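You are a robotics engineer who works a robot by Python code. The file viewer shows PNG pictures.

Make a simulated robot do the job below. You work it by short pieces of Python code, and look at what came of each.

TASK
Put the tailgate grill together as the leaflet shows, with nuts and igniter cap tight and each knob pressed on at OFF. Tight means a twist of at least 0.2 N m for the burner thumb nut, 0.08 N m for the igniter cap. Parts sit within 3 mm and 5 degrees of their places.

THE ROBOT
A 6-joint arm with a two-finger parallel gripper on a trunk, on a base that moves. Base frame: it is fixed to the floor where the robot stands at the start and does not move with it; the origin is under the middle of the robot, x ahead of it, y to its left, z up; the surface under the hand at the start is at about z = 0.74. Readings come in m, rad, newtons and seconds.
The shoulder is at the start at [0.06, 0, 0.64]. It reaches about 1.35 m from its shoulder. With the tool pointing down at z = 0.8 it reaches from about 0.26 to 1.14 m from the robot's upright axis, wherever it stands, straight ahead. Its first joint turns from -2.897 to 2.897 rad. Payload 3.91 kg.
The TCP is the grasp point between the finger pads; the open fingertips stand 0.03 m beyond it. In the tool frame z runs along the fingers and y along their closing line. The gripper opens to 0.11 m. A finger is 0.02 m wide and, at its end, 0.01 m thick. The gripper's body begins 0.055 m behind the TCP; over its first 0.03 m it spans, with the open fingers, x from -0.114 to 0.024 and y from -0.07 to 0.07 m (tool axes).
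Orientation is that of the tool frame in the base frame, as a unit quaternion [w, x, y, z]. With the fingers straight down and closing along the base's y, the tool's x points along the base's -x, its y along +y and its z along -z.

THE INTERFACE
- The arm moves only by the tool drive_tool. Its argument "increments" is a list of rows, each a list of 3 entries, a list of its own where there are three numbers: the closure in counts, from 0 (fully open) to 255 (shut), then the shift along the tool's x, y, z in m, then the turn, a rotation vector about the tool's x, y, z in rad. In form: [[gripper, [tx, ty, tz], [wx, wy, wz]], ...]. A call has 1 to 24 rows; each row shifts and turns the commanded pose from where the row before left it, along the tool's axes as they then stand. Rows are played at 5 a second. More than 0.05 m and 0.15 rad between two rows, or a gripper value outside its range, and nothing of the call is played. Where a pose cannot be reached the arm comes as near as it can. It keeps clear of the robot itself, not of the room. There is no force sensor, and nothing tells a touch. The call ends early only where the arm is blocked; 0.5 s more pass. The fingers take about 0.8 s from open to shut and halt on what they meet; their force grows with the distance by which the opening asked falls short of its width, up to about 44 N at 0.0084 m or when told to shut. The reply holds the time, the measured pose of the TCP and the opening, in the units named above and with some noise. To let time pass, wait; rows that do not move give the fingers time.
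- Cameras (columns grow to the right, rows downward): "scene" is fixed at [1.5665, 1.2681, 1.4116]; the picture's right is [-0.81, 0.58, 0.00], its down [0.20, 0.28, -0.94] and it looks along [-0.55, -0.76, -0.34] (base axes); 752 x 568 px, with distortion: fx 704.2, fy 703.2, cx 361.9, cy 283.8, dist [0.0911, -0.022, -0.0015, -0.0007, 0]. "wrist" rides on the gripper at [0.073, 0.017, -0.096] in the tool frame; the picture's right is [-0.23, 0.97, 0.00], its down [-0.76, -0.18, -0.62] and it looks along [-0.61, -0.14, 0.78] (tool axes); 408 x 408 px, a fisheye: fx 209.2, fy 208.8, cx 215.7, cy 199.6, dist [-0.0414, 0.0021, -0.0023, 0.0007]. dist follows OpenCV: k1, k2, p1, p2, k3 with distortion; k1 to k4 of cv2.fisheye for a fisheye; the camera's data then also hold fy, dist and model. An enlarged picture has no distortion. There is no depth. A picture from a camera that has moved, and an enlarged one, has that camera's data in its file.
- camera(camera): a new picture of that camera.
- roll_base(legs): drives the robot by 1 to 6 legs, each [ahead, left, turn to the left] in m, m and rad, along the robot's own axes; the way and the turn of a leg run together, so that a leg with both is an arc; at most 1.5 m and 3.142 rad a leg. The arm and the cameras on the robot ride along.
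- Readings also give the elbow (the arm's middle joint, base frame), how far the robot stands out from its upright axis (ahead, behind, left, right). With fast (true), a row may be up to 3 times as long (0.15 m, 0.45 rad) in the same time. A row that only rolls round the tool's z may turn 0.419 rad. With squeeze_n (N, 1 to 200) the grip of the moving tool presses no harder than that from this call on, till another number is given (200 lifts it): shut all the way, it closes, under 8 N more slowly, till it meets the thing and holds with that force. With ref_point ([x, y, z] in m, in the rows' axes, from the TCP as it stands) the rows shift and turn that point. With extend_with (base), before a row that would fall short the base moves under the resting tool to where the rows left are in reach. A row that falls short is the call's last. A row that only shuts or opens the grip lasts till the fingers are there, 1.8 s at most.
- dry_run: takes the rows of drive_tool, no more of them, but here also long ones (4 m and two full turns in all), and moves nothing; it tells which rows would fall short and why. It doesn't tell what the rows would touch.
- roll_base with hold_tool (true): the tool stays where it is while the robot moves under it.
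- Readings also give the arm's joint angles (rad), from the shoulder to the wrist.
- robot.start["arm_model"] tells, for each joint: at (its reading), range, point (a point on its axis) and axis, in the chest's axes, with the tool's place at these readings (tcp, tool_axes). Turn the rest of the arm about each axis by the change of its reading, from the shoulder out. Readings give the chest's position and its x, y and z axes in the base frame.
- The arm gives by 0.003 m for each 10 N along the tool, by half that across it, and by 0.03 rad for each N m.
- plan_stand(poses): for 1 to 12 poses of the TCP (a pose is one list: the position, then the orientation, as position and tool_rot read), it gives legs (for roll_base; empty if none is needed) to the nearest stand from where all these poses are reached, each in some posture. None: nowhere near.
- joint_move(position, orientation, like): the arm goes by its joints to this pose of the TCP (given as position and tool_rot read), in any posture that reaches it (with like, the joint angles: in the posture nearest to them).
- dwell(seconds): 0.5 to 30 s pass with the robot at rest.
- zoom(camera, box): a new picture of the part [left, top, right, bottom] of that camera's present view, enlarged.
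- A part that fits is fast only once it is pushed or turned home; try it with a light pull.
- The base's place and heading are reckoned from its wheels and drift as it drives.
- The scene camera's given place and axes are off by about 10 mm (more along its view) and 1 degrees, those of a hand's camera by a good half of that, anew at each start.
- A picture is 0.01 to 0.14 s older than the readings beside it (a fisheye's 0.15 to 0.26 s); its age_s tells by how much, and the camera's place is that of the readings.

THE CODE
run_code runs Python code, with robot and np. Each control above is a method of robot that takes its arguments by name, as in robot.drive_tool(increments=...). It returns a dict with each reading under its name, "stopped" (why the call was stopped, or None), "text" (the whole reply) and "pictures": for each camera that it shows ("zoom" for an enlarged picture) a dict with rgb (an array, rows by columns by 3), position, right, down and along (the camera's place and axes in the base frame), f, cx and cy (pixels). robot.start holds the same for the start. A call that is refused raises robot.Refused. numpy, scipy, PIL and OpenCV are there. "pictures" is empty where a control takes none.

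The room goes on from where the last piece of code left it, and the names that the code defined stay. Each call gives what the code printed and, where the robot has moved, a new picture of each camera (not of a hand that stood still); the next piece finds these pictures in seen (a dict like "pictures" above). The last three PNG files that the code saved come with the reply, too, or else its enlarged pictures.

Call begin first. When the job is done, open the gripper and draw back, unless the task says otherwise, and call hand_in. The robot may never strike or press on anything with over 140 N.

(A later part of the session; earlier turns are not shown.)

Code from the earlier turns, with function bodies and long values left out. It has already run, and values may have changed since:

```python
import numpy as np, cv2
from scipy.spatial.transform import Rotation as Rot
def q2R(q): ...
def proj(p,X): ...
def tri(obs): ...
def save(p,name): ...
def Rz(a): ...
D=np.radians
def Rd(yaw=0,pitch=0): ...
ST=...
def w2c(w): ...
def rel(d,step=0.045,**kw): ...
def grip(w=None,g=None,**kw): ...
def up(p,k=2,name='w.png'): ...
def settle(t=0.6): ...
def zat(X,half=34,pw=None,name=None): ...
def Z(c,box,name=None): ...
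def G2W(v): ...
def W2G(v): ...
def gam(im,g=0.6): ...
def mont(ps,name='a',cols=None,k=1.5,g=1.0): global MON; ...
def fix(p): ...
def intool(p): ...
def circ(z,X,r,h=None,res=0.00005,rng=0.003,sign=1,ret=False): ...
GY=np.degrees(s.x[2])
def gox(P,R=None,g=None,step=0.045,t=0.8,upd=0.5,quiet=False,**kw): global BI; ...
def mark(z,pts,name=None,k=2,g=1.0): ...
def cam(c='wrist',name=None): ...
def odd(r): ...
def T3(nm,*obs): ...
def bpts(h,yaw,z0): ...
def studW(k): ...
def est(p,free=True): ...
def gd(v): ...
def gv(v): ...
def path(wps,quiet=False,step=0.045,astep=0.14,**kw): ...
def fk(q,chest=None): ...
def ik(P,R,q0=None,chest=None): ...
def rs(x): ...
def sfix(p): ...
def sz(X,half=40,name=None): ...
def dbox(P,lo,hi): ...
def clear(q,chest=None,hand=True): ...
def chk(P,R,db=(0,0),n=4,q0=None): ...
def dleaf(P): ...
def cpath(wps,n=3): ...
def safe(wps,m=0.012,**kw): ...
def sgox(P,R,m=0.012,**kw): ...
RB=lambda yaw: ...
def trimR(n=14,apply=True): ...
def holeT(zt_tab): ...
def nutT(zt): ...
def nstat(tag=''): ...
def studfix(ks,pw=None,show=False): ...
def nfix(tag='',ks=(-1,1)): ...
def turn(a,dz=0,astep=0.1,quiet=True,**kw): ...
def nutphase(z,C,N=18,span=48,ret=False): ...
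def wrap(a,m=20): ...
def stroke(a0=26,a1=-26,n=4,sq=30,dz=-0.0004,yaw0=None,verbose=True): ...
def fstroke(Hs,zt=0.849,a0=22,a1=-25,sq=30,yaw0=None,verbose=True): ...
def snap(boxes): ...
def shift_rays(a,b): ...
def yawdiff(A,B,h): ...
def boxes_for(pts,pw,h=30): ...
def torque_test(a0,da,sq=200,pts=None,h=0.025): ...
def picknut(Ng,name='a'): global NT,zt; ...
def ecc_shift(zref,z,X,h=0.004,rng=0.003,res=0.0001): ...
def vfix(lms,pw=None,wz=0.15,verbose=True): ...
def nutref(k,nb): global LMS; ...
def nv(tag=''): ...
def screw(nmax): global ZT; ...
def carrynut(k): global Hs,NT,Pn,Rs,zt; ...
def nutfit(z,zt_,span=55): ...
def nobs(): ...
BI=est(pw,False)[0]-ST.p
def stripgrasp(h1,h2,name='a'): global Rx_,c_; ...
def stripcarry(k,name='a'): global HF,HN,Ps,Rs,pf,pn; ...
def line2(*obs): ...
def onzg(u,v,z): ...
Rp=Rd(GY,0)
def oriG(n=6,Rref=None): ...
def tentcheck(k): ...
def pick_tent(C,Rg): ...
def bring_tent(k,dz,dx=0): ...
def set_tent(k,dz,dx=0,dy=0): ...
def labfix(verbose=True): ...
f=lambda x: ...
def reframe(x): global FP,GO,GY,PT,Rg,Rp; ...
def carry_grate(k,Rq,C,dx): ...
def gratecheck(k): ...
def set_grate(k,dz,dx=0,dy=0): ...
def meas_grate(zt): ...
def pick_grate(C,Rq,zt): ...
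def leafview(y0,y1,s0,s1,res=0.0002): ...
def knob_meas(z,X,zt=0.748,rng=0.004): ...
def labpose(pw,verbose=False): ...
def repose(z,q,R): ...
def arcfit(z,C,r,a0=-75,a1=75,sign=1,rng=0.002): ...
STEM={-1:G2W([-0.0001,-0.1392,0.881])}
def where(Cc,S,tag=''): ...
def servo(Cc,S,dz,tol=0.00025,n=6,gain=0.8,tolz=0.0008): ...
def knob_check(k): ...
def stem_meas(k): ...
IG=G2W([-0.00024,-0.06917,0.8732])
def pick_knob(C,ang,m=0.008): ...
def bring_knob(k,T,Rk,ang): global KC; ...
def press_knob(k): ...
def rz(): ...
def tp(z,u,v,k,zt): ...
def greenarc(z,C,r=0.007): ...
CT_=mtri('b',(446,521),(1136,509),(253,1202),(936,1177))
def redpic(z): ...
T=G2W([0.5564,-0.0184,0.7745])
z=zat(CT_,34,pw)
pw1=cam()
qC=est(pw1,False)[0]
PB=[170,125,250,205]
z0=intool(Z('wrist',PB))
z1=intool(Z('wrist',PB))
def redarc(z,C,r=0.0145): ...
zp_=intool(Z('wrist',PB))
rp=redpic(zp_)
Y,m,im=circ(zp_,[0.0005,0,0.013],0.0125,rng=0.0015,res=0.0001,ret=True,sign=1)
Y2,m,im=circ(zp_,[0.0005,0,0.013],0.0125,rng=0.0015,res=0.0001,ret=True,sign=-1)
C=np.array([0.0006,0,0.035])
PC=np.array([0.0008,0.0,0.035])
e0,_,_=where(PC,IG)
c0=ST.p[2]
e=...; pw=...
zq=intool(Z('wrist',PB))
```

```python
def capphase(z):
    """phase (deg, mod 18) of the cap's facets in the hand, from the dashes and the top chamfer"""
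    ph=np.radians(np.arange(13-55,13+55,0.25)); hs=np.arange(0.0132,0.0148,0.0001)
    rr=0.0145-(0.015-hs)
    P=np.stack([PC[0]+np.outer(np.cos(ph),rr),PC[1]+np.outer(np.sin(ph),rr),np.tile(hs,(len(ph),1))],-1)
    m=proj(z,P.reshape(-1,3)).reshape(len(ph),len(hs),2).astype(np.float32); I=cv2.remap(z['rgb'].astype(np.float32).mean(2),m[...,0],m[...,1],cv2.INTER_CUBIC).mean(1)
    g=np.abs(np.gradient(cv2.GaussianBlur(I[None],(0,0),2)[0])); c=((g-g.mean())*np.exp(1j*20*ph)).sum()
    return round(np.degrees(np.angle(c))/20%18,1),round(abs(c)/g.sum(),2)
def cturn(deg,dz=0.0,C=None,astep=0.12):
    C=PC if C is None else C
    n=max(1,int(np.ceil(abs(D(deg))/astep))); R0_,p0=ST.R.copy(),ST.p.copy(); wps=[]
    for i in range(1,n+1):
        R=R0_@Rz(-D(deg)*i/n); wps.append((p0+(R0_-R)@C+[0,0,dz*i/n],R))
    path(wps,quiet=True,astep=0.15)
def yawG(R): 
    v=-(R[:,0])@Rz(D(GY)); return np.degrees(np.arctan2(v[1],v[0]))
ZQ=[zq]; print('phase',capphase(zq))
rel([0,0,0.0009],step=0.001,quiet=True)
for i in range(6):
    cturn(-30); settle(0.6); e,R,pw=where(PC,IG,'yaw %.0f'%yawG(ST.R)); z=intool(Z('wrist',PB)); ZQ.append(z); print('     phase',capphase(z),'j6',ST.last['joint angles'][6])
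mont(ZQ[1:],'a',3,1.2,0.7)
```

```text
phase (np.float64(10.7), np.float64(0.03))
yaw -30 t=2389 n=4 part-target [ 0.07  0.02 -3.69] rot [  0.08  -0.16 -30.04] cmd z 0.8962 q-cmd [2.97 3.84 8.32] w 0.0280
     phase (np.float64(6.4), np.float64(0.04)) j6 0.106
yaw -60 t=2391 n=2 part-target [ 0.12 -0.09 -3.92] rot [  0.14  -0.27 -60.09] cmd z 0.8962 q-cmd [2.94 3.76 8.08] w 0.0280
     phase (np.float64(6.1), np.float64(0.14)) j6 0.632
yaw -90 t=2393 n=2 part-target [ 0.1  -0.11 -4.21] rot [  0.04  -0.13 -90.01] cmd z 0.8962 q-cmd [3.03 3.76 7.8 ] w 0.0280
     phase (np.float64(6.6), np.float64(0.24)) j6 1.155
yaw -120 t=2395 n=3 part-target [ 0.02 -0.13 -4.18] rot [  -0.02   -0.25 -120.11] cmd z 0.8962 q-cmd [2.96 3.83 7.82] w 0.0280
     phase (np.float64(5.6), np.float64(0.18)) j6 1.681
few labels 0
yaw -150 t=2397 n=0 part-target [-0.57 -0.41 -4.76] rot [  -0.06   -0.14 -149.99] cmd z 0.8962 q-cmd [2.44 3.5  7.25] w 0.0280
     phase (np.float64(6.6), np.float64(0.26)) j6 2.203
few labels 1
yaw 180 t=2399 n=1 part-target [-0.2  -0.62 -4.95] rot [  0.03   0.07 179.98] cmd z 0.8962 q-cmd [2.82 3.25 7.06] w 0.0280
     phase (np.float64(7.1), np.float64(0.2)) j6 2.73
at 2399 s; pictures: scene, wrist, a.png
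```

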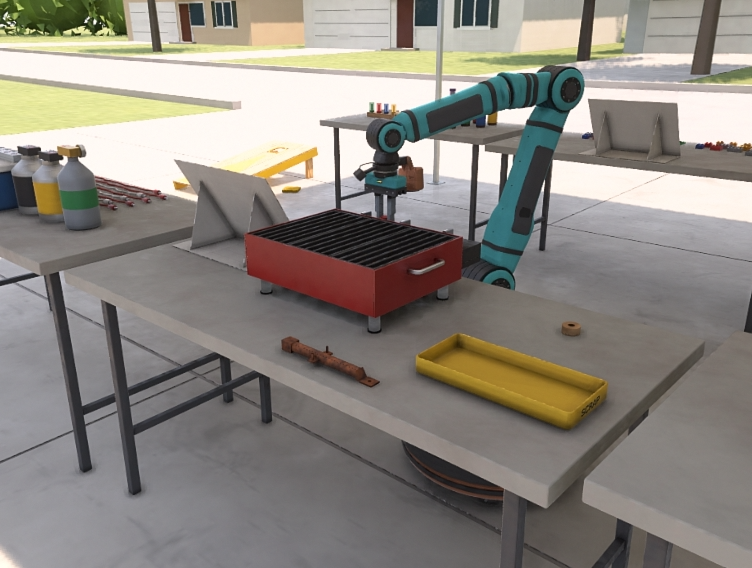

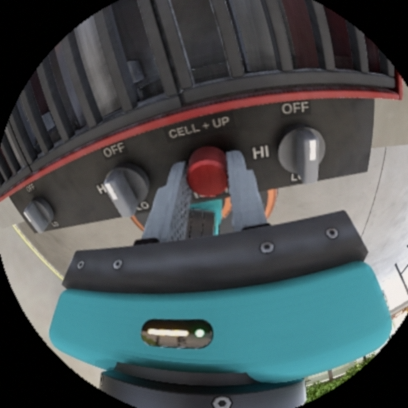

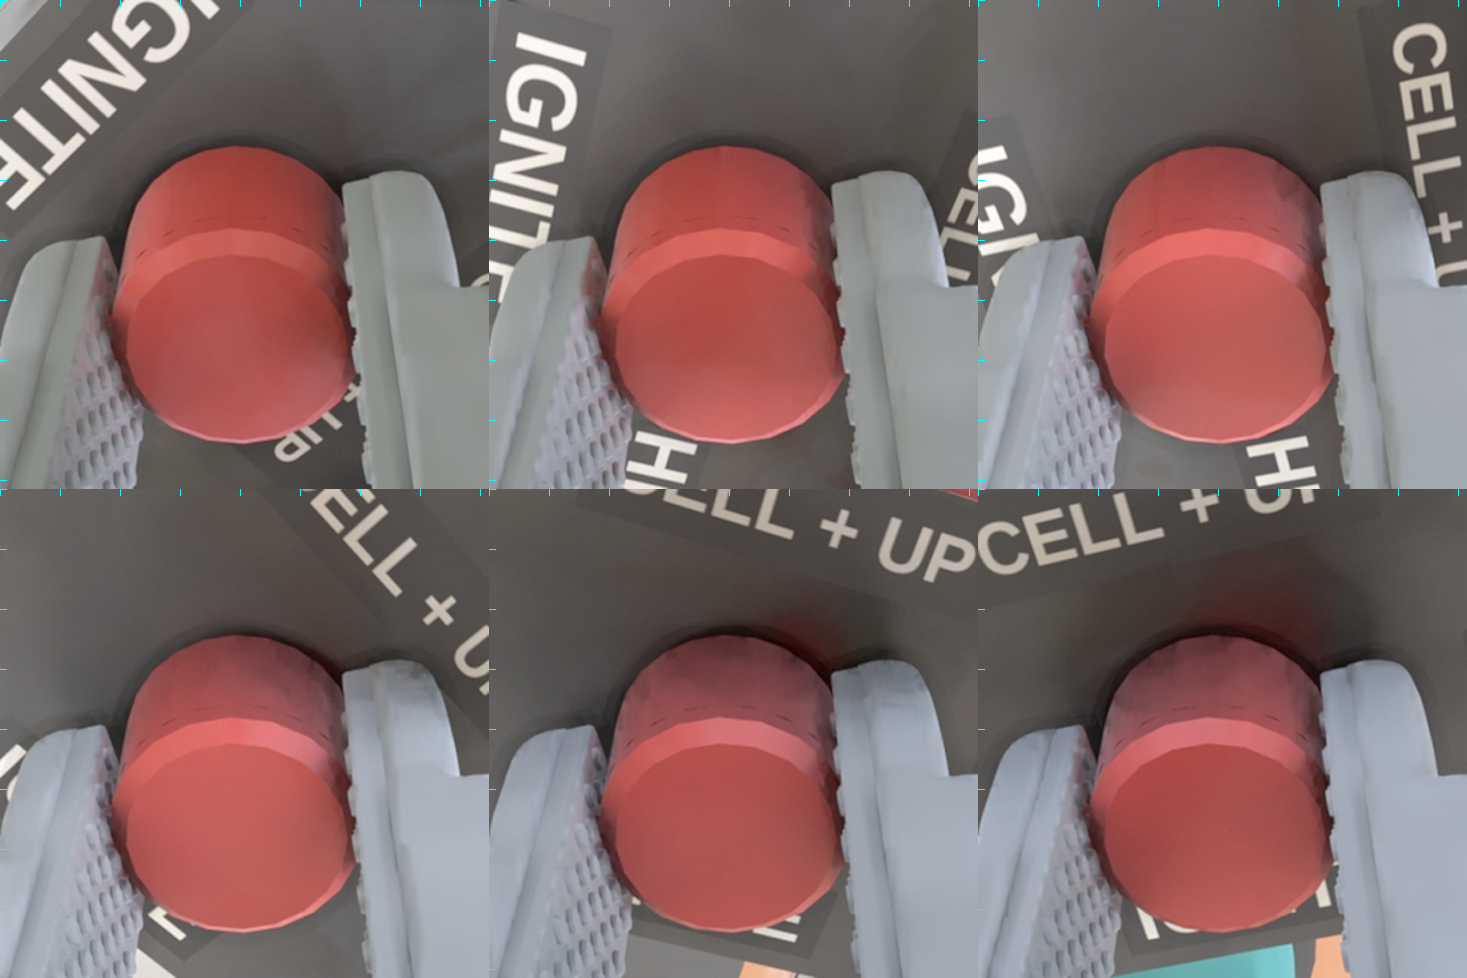

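```python
grip(0.037,quiet=True); settle(0.6)
cturn(+315,astep=0.14); settle(0.8); print('j6',ST.last['joint angles'][6],yawG(ST.R))
e,R,pw=where(PC,IG,'open'); z=intool(Z('wrist',PB)); print(capphase(z))
s=sz(IG+[0,0,0.02],16,'s'); mont([pw,z],'a',2,1.6,0.7)
```

```text
j6 -2.766 134.99999999999997
open t=2410 n=3 part-target [-0.44  0.51 -4.78] rot [  0.09  -0.28 134.63] cmd z 0.8962 q-cmd [2.55 4.22 7.22] w 0.0369
(np.float64(12.5), np.float64(0.08))
at 2410 s; pictures: scene, wrist, s.png, a.png
```

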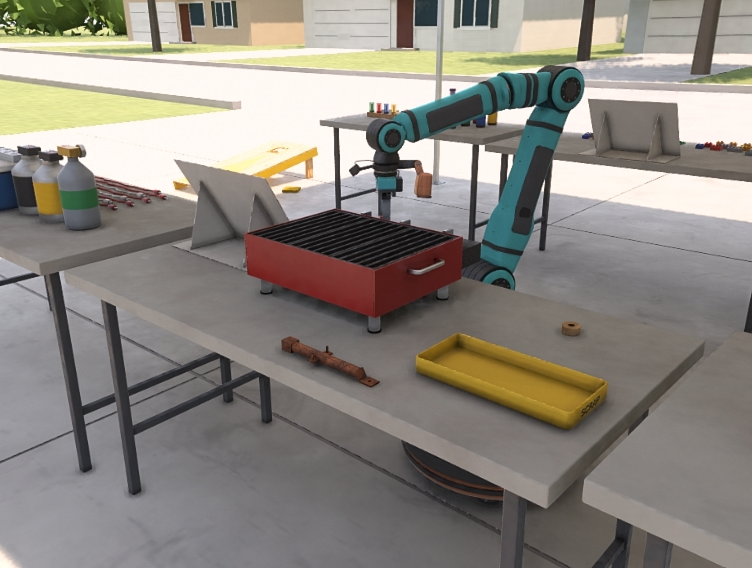

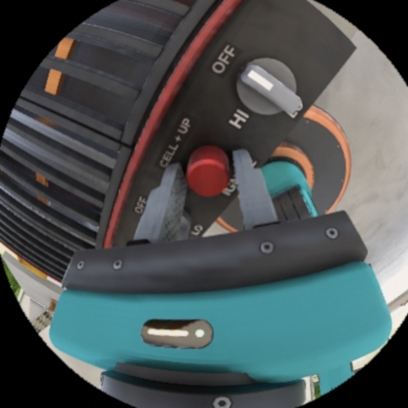

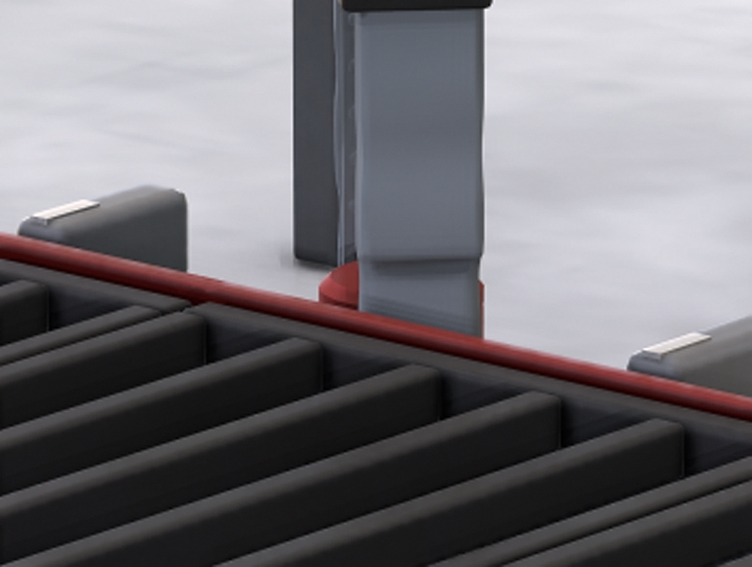

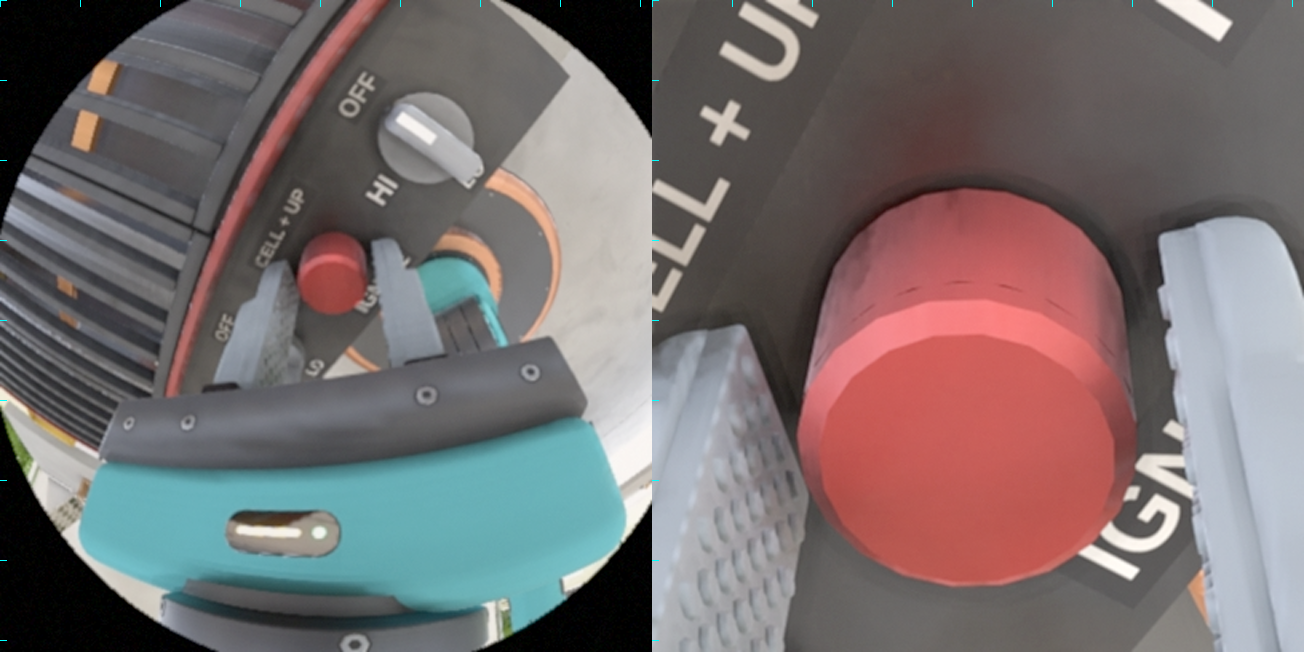

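```python
d=-(e-R@PC); d[2]=0; print(gv(d)); rel(d,quiet=True); settle(0.6)
PC=np.array([0.0,0.0,0.035]); e,R,pw=where(PC,IG,'centred')
grip(g=255,squeeze_n=15,quiet=True); settle(0.8); e,R,pw=where(PC,IG,'gripped')
z=intool(Z('wrist',PB)); print(arcfit(redpic(z),[0,0,0.035],0.0145,-50,50)[0]*1000,capphase(z)); ZQ=[z]
for i in range(9):
    cturn(-35,dz=-0.00028 if i<8 else 0); settle(0.6); e,R,pw=where(PC,IG,'yaw %.0f'%yawG(ST.R)); z=intool(Z('wrist',PB)); ZQ.append(z); print('     phase',capphase(z),'j6',ST.last['joint angles'][6])
mont(ZQ,'a',5,0.75,0.7)
```

```text
[ 1.02 -0.94  0.  ]
centred t=2412 n=3 part-target [-0.31 -0.56 -4.62] rot [  0.06  -0.33 134.66] cmd z 0.8962 q-cmd [2.2  3.5  7.38] w 0.0369
gripped t=2413 n=3 part-target [-0.27 -0.03 -4.51] rot [ -0.02  -0.14 134.65] cmd z 0.8962 q-cmd [2.25 4.13 7.49] w 0.0284
[ 0.5357 -0.0829 35.    ] (np.float64(4.9), np.float64(0.13))
few labels 1
yaw 100 t=2416 n=1 part-target [ 0.47  0.26 -4.92] rot [ 0.11 -0.23 99.84] cmd z 0.8959 q-cmd [2.98 4.35 7.37] w 0.0284
     phase (np.float64(5.0), np.float64(0.1)) j6 -2.162
yaw 65 t=2418 n=3 part-target [ 0.08  0.04 -4.98] rot [ 0.21 -0.08 64.89] cmd z 0.8956 q-cmd [2.65 4.13 7.59] w 0.0284
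     phase (np.float64(5.8), np.float64(0.05)) j6 -1.552
yaw 30 t=2420 n=5 part-target [ 0.05  0.07 -4.97] rot [ 0.07 -0.29 29.92] cmd z 0.8954 q-cmd [2.44 4.2  7.87] w 0.0284
     phase (np.float64(6.0), np.float64(0.17)) j6 -0.944
yaw -5 t=2423 n=3 part-target [ 0.1   0.1  -5.31] rot [ 0.28  0.11 -5.05] cmd z 0.8951 q-cmd [2.71 4.14 7.81] w 0.0284
     phase (np.float64(6.7), np.float64(0.12)) j6 -0.333
yaw -40 t=2425 n=5 part-target [ 0.12 -0.01 -5.56] rot [  0.31   0.17 -39.88] cmd z 0.8948 q-cmd [2.7  4.   7.84] w 0.0284
     phase (np.float64(9.3), np.float64(0.07)) j6 0.274
yaw -75 t=2427 n=2 part-target [ 0.13 -0.18 -5.76] rot [  0.38   0.2  -75.03] cmd z 0.8945 q-cmd [2.64 3.8  7.93] w 0.0284
     phase (np.float64(4.0), np.float64(0.31)) j6 0.887
yaw -110 t=2430 n=3 part-target [-0.06 -0.2  -5.9 ] rot [   0.24    0.44 -110.03] cmd z 0.8942 q-cmd [2.52 3.76 8.06] w 0.0284
     phase (np.float64(6.0), np.float64(0.18)) j6 1.499
few labels 0
yaw -145 t=2432 n=0 part-target [ 0.04 -0.28 -6.22] rot [   0.33    0.27 -144.87] cmd z 0.8940 q-cmd [2.48 3.77 8.02] w 0.0284
     phase (np.float64(3.9), np.float64(0.17)) j6 2.11
few labels 1
yaw 180 t=2434 n=1 part-target [ 0.3  -0.29 -6.4 ] rot [   0.35    0.28 -179.88] cmd z 0.8940 q-cmd [2.72 3.82 7.84] w 0.0284
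     phase (np.float64(4.4), np.float64(0.15)) j6 2.721
at 2434 s; pictures: scene, wrist, a.png
```

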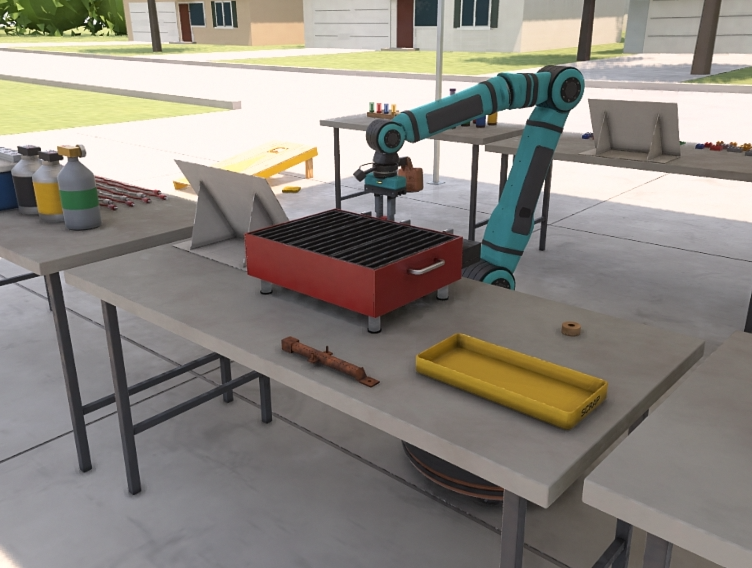

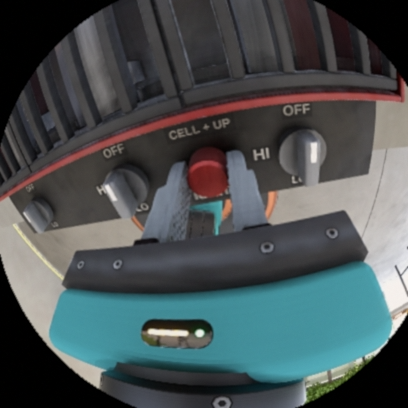

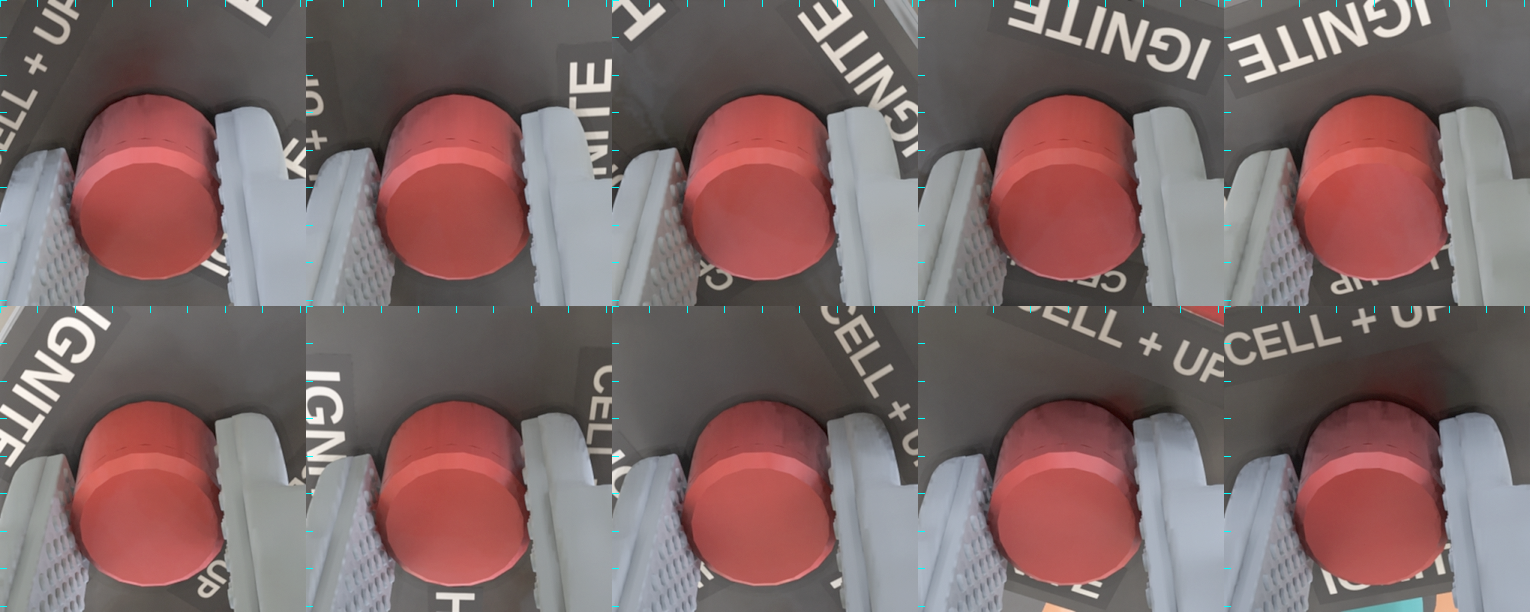

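```python
grip(0.037,quiet=True); settle(0.6)
cturn(+315,astep=0.14); settle(0.8); e,R,pw=where(PC,IG,'open')
d=-e*[1,1,0]; 
if np.hypot(*d[:2])>0.0005: rel(0.6*d,quiet=True); settle(0.6)
grip(g=255,squeeze_n=15,quiet=True); settle(0.8); e,R,pw=where(PC,IG,'gripped')
def capphase2(z):
    """phase of the 20-sided outline, near (foot) edge"""
    rp=redpic(z); ph=np.radians(np.arange(13-50,13+50,0.5)); rr=np.arange(0.0125,0.0165,0.00002)
    P=np.stack([np.outer(np.cos(ph),rr),np.outer(np.sin(ph),rr),np.full((len(ph),len(rr)),0.035)],-1)
    m=proj(z,P.reshape(-1,3)).reshape(len(ph),len(rr),2).astype(np.float32); im=cv2.remap(z['rgb'].astype(np.float32),m[...,0],m[...,1],cv2.INTER_CUBIC)
    y=im[...,0]-0.5*(im[...,1]+im[...,2]); a=y[:,:25].mean(1,keepdims=True); b=y[:,-15:].mean(1,keepdims=True); r=rr[0]+np.clip((y-b)/(a-b),0,1).sum(1)*0.00002
    A=np.c_[np.vander(ph-ph.mean(),5),np.cos(20*ph),np.sin(20*ph)]; c=np.linalg.lstsq(A,r,rcond=None)[0]
    return round(float(np.degrees(np.arctan2(c[-1],c[-2]))/20%18),1),round(float(np.hypot(c[-1],c[-2])*1e3),3),round(float(r.mean()*1e3),2)
print('last stroke',[capphase2(z)[:2] for z in ZQ])
z=intool(Z('wrist',PB)); ZQ=[z]; print(capphase(z),capphase2(z))
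for i in range(11):
    cturn(-27,dz=-0.00012 if i<8 else 0); settle(0.6); e,R,pw=where(PC,IG,'yaw %.0f'%yawG(ST.R)); z=intool(Z('wrist',PB)); ZQ.append(z); print('     phase',capphase(z),capphase2(z))
mont([q['rgb'][90:300,90:300] for q in ZQ],'a',4,0.9,0.7)
```

```text
open t=2445 n=3 part-target [-0.06 -0.06 -4.56] rot [ -0.06  -0.13 134.97] cmd z 0.8940 q-cmd [2.44 4.11 9.68] w 0.0374
gripped t=2448 n=3 part-target [ 0.   -0.25 -5.21] rot [ -0.    -0.3  134.99] cmd z 0.8940 q-cmd [2.49 3.83 9.03] w 0.0284
last stroke [(14.6, 0.037), (6.7, 0.011), (2.1, 0.004), (17.3, 0.005), (1.6, 0.014), (3.6, 0.004), (16.1, 0.018), (17.2, 0.018), (7.2, 0.081), (16.1, 0.069)]
(np.float64(10.1), np.float64(0.01)) (18.0, 0.04, 14.42)
few labels 1
yaw 108 t=2450 n=1 part-target [ 0.22 -0.3  -6.48] rot [ -0.07  -0.26 108.04] cmd z 0.8938 q-cmd [2.66 3.83 7.88] w 0.0284
     phase (np.float64(4.5), np.float64(0.07)) (1.5, 0.014, 14.46)
yaw 81 t=2451 n=2 part-target [-0.02 -0.28 -5.41] rot [ 0.05 -0.35 80.83] cmd z 0.8937 q-cmd [2.4  3.79 9.08] w 0.0284
     phase (np.float64(5.7), np.float64(0.07)) (5.3, 0.005, 14.47)
yaw 54 t=2453 n=4 part-target [-0.1  -0.22 -5.5 ] rot [-0.23 -0.1  53.96] cmd z 0.8936 q-cmd [2.34 4.09 9.11] w 0.0284
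     phase (np.float64(7.3), np.float64(0.09)) (15.3, 0.018, 14.48)
yaw 27 t=2455 n=6 part-target [-0.14 -0.06 -5.64] rot [ 0.11  0.09 26.82] cmd z 0.8935 q-cmd [2.48 4.11 9.08] w 0.0283
     phase (np.float64(7.2), np.float64(0.09)) (6.8, 0.007, 14.51)
yaw -0 t=2457 n=3 part-target [-0.13  0.1  -5.78] rot [ 0.26  0.29 -0.25] cmd z 0.8934 q-cmd [2.6  4.15 9.06] w 0.0283
     phase (np.float64(15.4), np.float64(0.09)) (13.7, 0.013, 14.51)
yaw -27 t=2459 n=4 part-target [-0.02  0.13 -6.02] rot [  0.05   0.08 -27.15] cmd z 0.8932 q-cmd [2.57 4.3  8.94] w 0.0283
     phase (np.float64(6.4), np.float64(0.06)) (16.9, 0.028, 14.57)
yaw -54 t=2461 n=2 part-target [ 0.    0.04 -6.22] rot [  0.23   0.32 -54.02] cmd z 0.8931 q-cmd [2.66 4.05 8.86] w 0.0283
     phase (np.float64(10.0), np.float64(0.08)) (2.5, 0.005, 14.55)
yaw -81 t=2463 n=3 part-target [ 0.01  0.01 -6.27] rot [  0.21   0.41 -80.92] cmd z 0.8930 q-cmd [2.65 3.98 8.93] w 0.0283
     phase (np.float64(3.3), np.float64(0.11)) (6.8, 0.012, 14.57)
yaw -108 t=2465 n=3 part-target [-0.24 -0.81 -5.82] rot [   0.06    0.32 -107.76] cmd z 0.8930 q-cmd [2.39 3.26 9.38] w 0.0279
     phase (np.float64(5.1), np.float64(0.03)) (1.0, 0.005, 15.21)
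few labels 0
yaw -135 t=2467 n=0 part-target [ 0.05 -0.8  -4.9 ] rot [   0.12    0.01 -134.78] cmd z 0.8930 q-cmd [ 2.55  3.39 10.3 ] w 0.0278
     phase (np.float64(12.7), np.float64(0.04)) (6.0, 0.092, 15.02)
few labels 0
yaw -162 t=2468 n=0 part-target [-2.01 -1.14 -5.4 ] rot [  -0.22    0.16 -161.92] cmd z 0.8930 q-cmd [0.64 3.03 9.81] w 0.0282
     phase (np.float64(17.2), np.float64(0.08)) (11.8, 0.042, 15.14)
at 2468 s; pictures: scene, wrist, a.png
```

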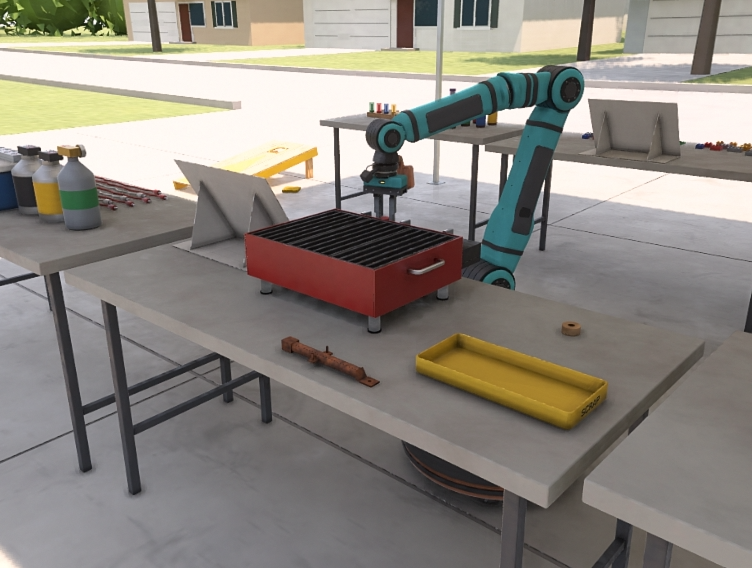

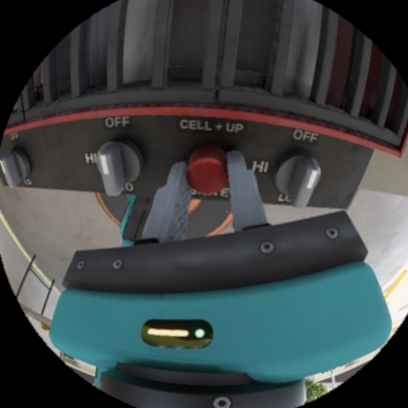

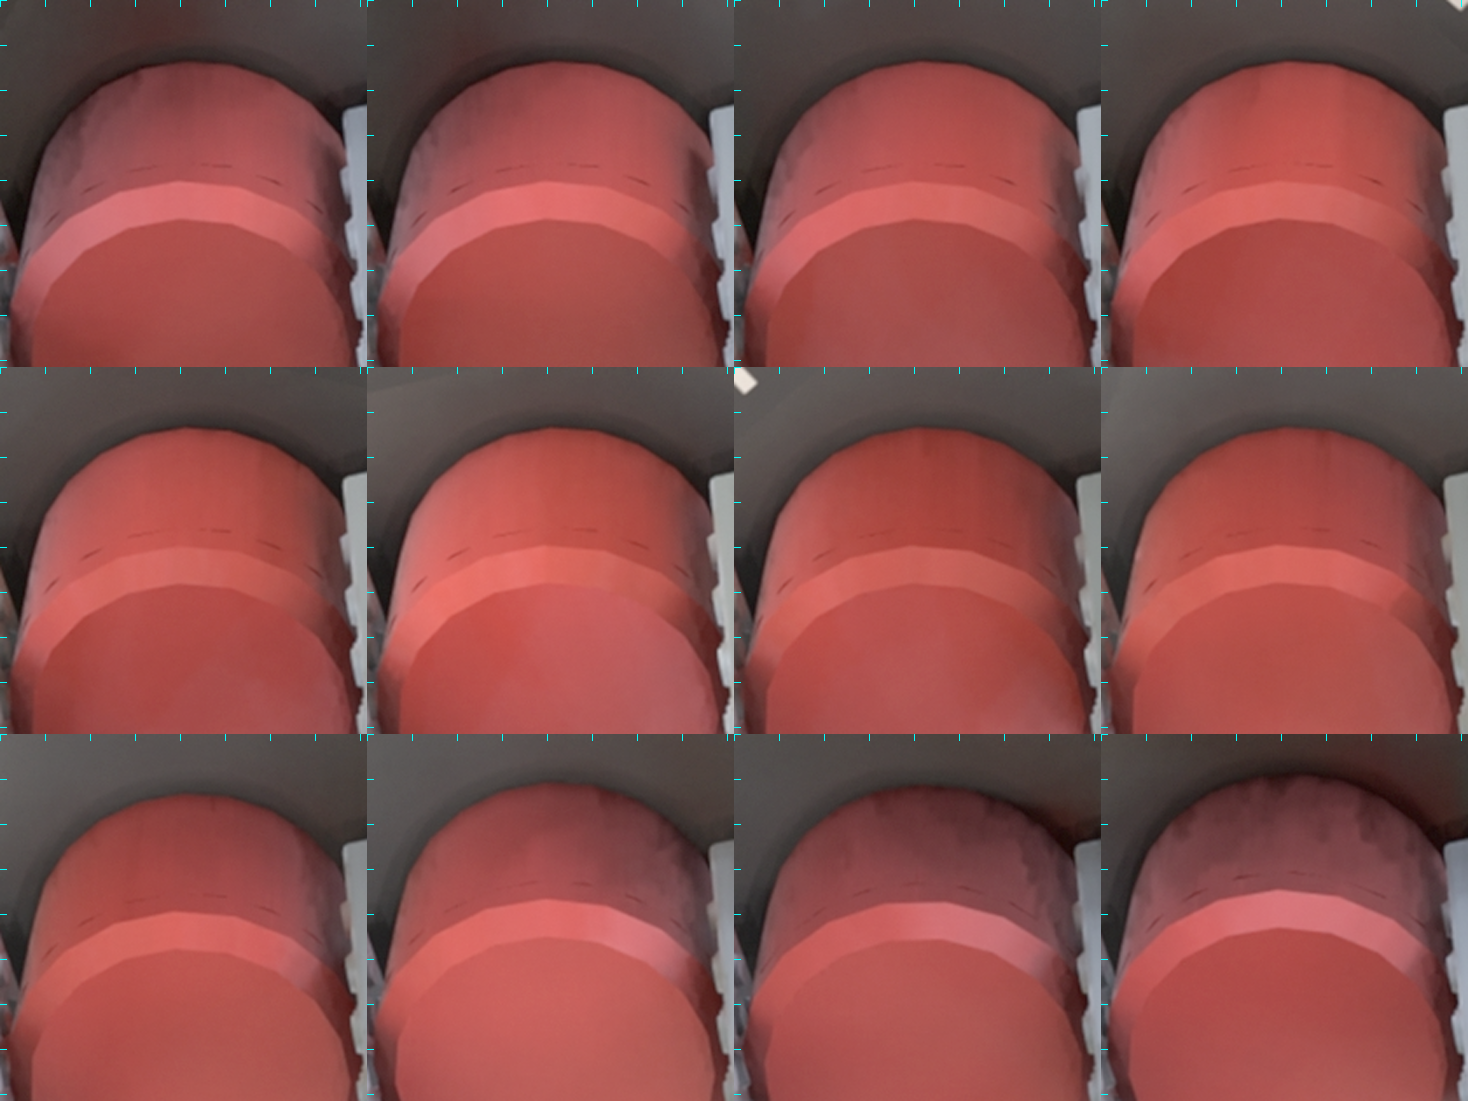

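```python
BX=[[83,88,151,156],[178,92,246,160],[271,101,339,169]]
hh=0.0375
A=snap(BX); A2=snap(BX); print('noise',yawdiff(A,A2,hh))
r0=q2R(ST.last['tool_rot']); j0=ST.last['joint angles'][6]
grip(0.037,quiet=True); settle(1.0); B_=snap(BX)
d=yawdiff(A,B_,hh); print('spring-back',d,'-> twist N m',-np.radians(d[0])/0.03)
print('reading',np.degrees(Rot.from_matrix(q2R(ST.last['tool_rot'])@r0.T).as_rotvec()),j0,ST.last['joint angles'][6])
mont(A+B_,'a',3,1.0)
```

```text
noise (np.float64(-0.0004325470022302238), array([0.0005, 0.0003]), np.float64(0.0006907334185726408), 58)
spring-back (np.float64(-0.013679139965320879), array([-0.6507, -0.4442]), np.float64(0.007109254932058525), 58) -> twist N m 0.007958201041199743
reading [-0.0305  0.1105  0.0001] 2.41 2.412
at 2470 s; pictures: scene, wrist, a.png
```

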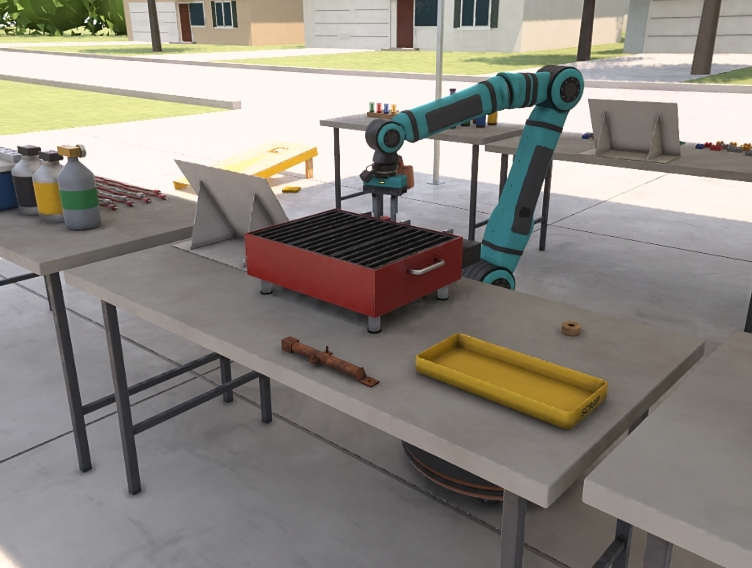

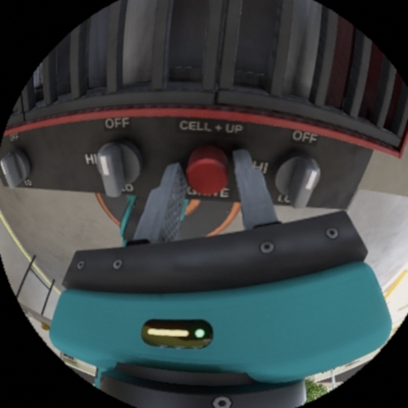

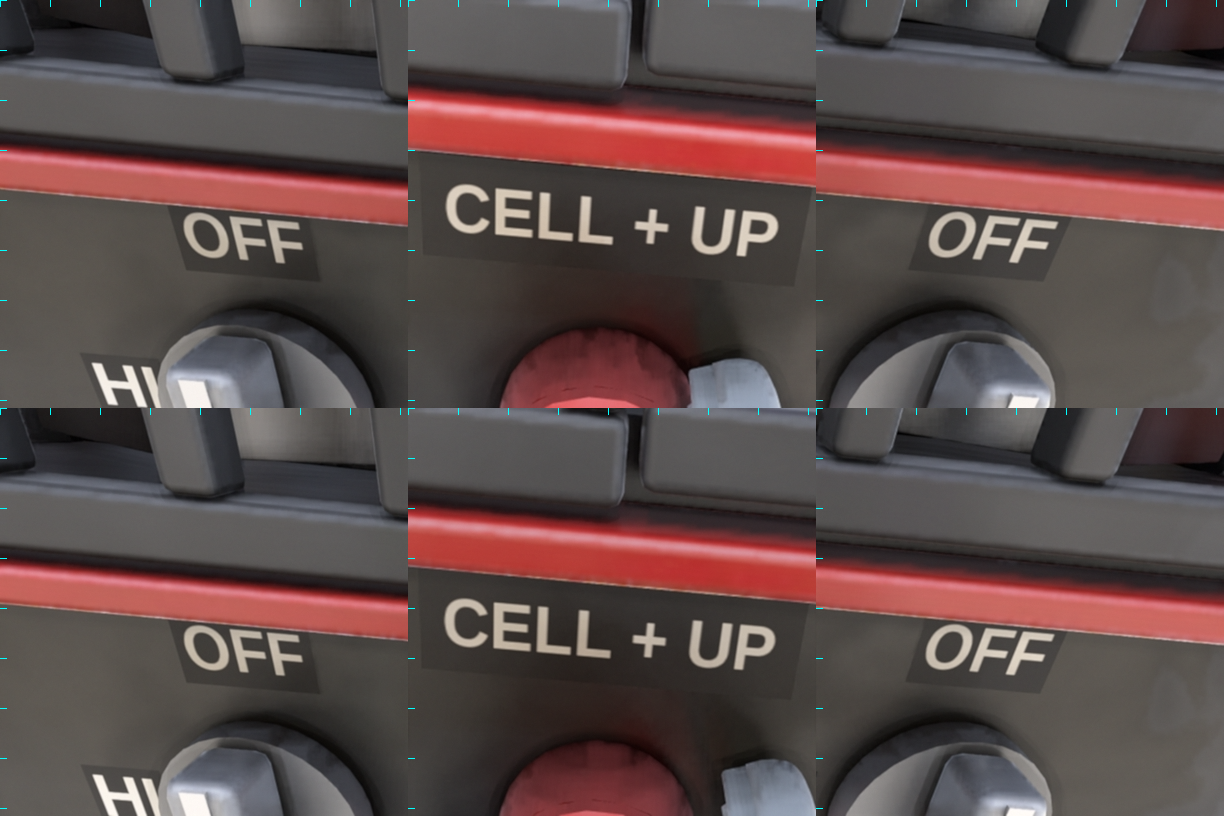

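```python
cturn(+182,astep=0.14); settle(0.8); print(yawG(ST.R))
for i in range(4):
    e,R,pw=where(PC,IG,'open'); d=-(e-[0,0,-0.0066])
    if np.hypot(*d[:2])<0.0004 and abs(d[2])<0.0008: break
    rel(0.7*d,quiet=True); settle(0.6)
def boxes(pw):
    out=[]
    for P in [(-0.03,-0.069),(-0.03,-0.14),(-0.03,0.0),(0.0,-0.11)]:
        u,v=proj(pw,G2W([P[0],P[1],0.8654])); out.append([u-34,v-34,u+34,v+34])
    return out[:3]
def worldpatch(z,pw):
    q,Rr,n=labpose(pw); z=repose(z,q,Rr); ph=np.radians(np.arange(180-45,180+45,0.1)+GY+20); hs=np.arange(0.8885,0.8800,-0.00004)
    rr=np.minimum(0.0145,0.0145-(hs-0.8858)); P=np.stack([IG[0]+np.outer(rr,np.cos(ph)),IG[1]+np.outer(rr,np.sin(ph)),np.tile(hs[:,None],(1,len(ph)))],-1)
    m=proj(z,P.reshape(-1,3)).reshape(len(hs),len(ph),2).astype(np.float32); I=cv2.remap(z['rgb'],m[...,0],m[...,1],cv2.INTER_CUBIC).astype(np.float32).mean(2)
    return np.clip(128+8*(I-cv2.GaussianBlur(I,(0,0),15)),0,255).astype(np.uint8)
def twist_test(deg,F):
    grip(g=255,squeeze_n=F,quiet=True); settle(0.8); pw=cam(); _,Ra,n=labpose(pw)
    cturn(-deg,astep=0.02); settle(0.6); pw=cam(); _,Rb,n=labpose(pw); bx=boxes(pw); A=snap(bx)
    grip(0.037,quiet=True); settle(1.0); B_=snap(bx); pw=cam(); _,Rc,n=labpose(pw); d=yawdiff(A,B_,0.036)
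    print('F',F,'asked',deg,'hand turned %.2f'%(yawG(Ra)-yawG(Rb)),'spring-back %.3f deg (labels %.3f)'%(d[0],yawG(Rc)-yawG(Rb)),'twist %.3f N m'%(-np.radians(d[0])/0.03),'n',n)
    return worldpatch(Z('wrist',[176,135,244,203]),pw)
WP=[worldpatch(Z('wrist',[176,135,244,203]),pw)]
for deg,F in [(2,20),(3,20),(4,25)]: WP.append(twist_test(deg,F))
save(np.vstack(WP),'a.png')
```

```text
19.99999999999923
open t=2476 n=5 part-target [ 0.24 -1.04 -4.43] rot [ 0.1   0.12 19.93] cmd z 0.8930 q-cmd [ 2.87  3.13 10.77] w 0.0372
open t=2477 n=5 part-target [-0.27  0.31 -6.33] rot [ 0.07  0.07 19.93] cmd z 0.8915 q-cmd [ 2.49  3.76 10.4 ] w 0.0372
open t=2478 n=5 part-target [ 0.52  0.05 -6.25] rot [ 0.1   0.11 19.92] cmd z 0.8913 q-cmd [ 3.12  3.7  10.67] w 0.0372
open t=2479 n=5 part-target [-0.07 -0.04 -7.18] rot [ 0.1   0.09 19.93] cmd z 0.8910 q-cmd [2.88 3.65 9.98] w 0.0372
F 20 asked 2 hand turned 1.76 spring-back -0.527 deg (labels -0.537) twist 0.307 N m n 4
F 20 asked 3 hand turned 2.47 spring-back -0.319 deg (labels -0.331) twist 0.185 N m n 4
F 25 asked 4 hand turned 3.62 spring-back -0.450 deg (labels -0.547) twist 0.262 N m n 3
at 2494 s; pictures: scene, wrist, a.png
```

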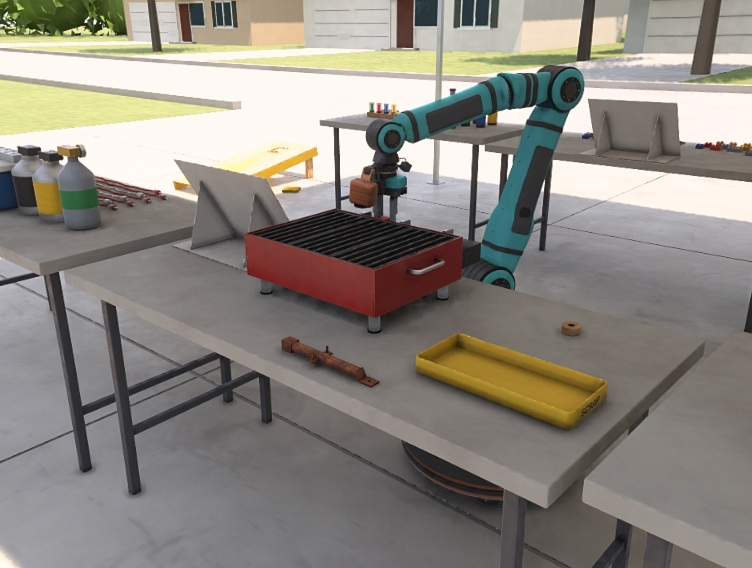

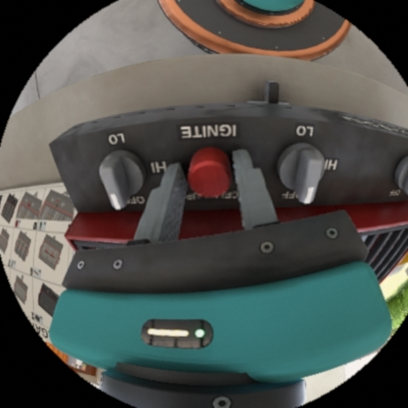

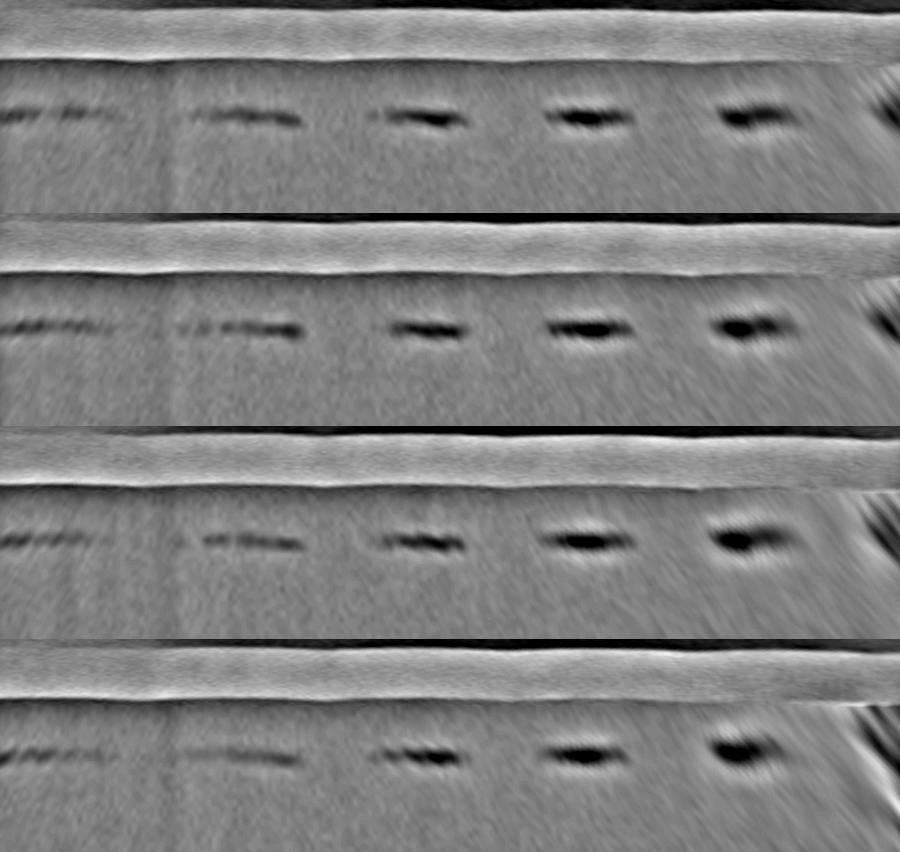

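```python
rel([0,0,0.04],step=0.008,quiet=True)
pw=gox(G2W([0.03,-0.069,0.965]),Rp,g=w2c(0.06)); pw=gox(G2W([0.03,-0.069,0.965]),None)
OB={k:[] for k in (-1,0,1,'cap')}; AN={k:[] for k in (-1,0,1)}; VV=[]
for P in [(0.07,-0.12,0.965),(0.0,-0.10,0.965),(0.07,-0.02,0.965),(0.0,0.03,0.965),(0.07,0.11,0.965),(0.0,0.13,0.965)]:
    pw=sgox(G2W(P),Rp,quiet=True); q,Rr,n=labpose(pw); VV.append(pw)
    for k in (-1,0,1):
        if abs(0.14*k-P[1]-0.017)<0.075:
            z=repose(zat(STEM[k],40,pw),q,Rr); Y,a,b,m,rc,sz_=knob_meas(z,STEM[k],zt=0.875); OB[k].append((z,proj(z,Y))); AN[k].append(round(a-GY,1))
    if abs(-0.069-P[1]-0.017)<0.075:
        z=repose(zat(IG+[0,0,0.012],34,pw),q,Rr); Y,m,_=circ(redpic(z),IG+[0,0,0.0125],0.0145,rng=0.002,res=0.0001,ret=True); OB['cap'].append((z,proj(z,Y)))
for k,ob in OB.items():
    if len(ob)>1: X,e=tri(ob); print(k,np.round(W2G(X)*1000,1),e,AN.get(k))
pw=sgox(G2W([-0.08,-0.02,0.93]),Rd(GY,25),m=0.02); up(pw,2,'w.png')
save(gam(zat(G2W([-0.04,-0.03,0.83]),100,pw)['rgb'],0.7)[::-1,::-1].repeat(2,0).repeat(2,1),'a.png')
```

```text
t=2497 G [ 0.0297 -0.0681  0.9679] err mm (G) [-0.3  0.9  2.9] rot [-0.01  0.04 -0.03] w 0.0597
t=2499 G [ 0.0303 -0.0691  0.9662] err mm (G) [ 0.3 -0.1  1.2] rot [ 0.03 -0.   -0.06] w 0.0597
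clearance [(0.12, 'body/box'), (0.123, 'neck/box'), (0.143, 'body/leaf')] q [ 0.23 -0.28  0.    2.04 -0.    1.39 -0.45]
clearance [(0.12, 'body/box'), (0.123, 'neck/box'), (0.154, 'body/panel')] q [ 0.26 -0.41  0.    2.13 -0.    1.43 -0.49]
clearance [(0.12, 'body/box'), (0.123, 'neck/box'), (0.154, 'body/panel')] q [-0.   -0.34  0.    2.08 -0.    1.41 -0.22]
clearance [(0.12, 'body/box'), (0.123, 'neck/box'), (0.154, 'body/panel')] q [-0.11 -0.48  0.    2.17 -0.    1.46 -0.12]
clearance [(0.12, 'body/box'), (0.123, 'neck/box'), (0.154, 'body/panel')] q [-0.34 -0.35  0.    2.09  0.    1.41  0.11]
clearance [(0.12, 'body/box'), (0.123, 'neck/box'), (0.154, 'body/panel')] q [-0.42 -0.48  0.    2.17  0.    1.45  0.2 ]
-1 [  -0.1 -139.2  874.7] [0.1, 0.1] [np.float64(-0.2), np.float64(-0.2)]
0 [ -0.4   0.6 875. ] [0.0, 0.0] [np.float64(0.3), np.float64(0.2)]
1 [ -0.7 140.2 875. ] [0.0, 0.0] [np.float64(-0.0), np.float64(0.0)]
cap [ -0.1 -69.2 886.8] [0.1, 0.1, 0.1] None
clearance [(0.118, 'body/box'), (0.128, 'neck/box'), (0.132, 'body/panel')] q [ 0.31 -0.77  0.    2.39  0.24  1.15 -0.59]
t=2512 G [-0.0809 -0.0197  0.9324] err mm (G) [-0.9  0.3  2.4] rot [-0.08 -0.02  0.02] w 0.0597
at 2512 s; pictures: scene, wrist, w.png, a.png
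```

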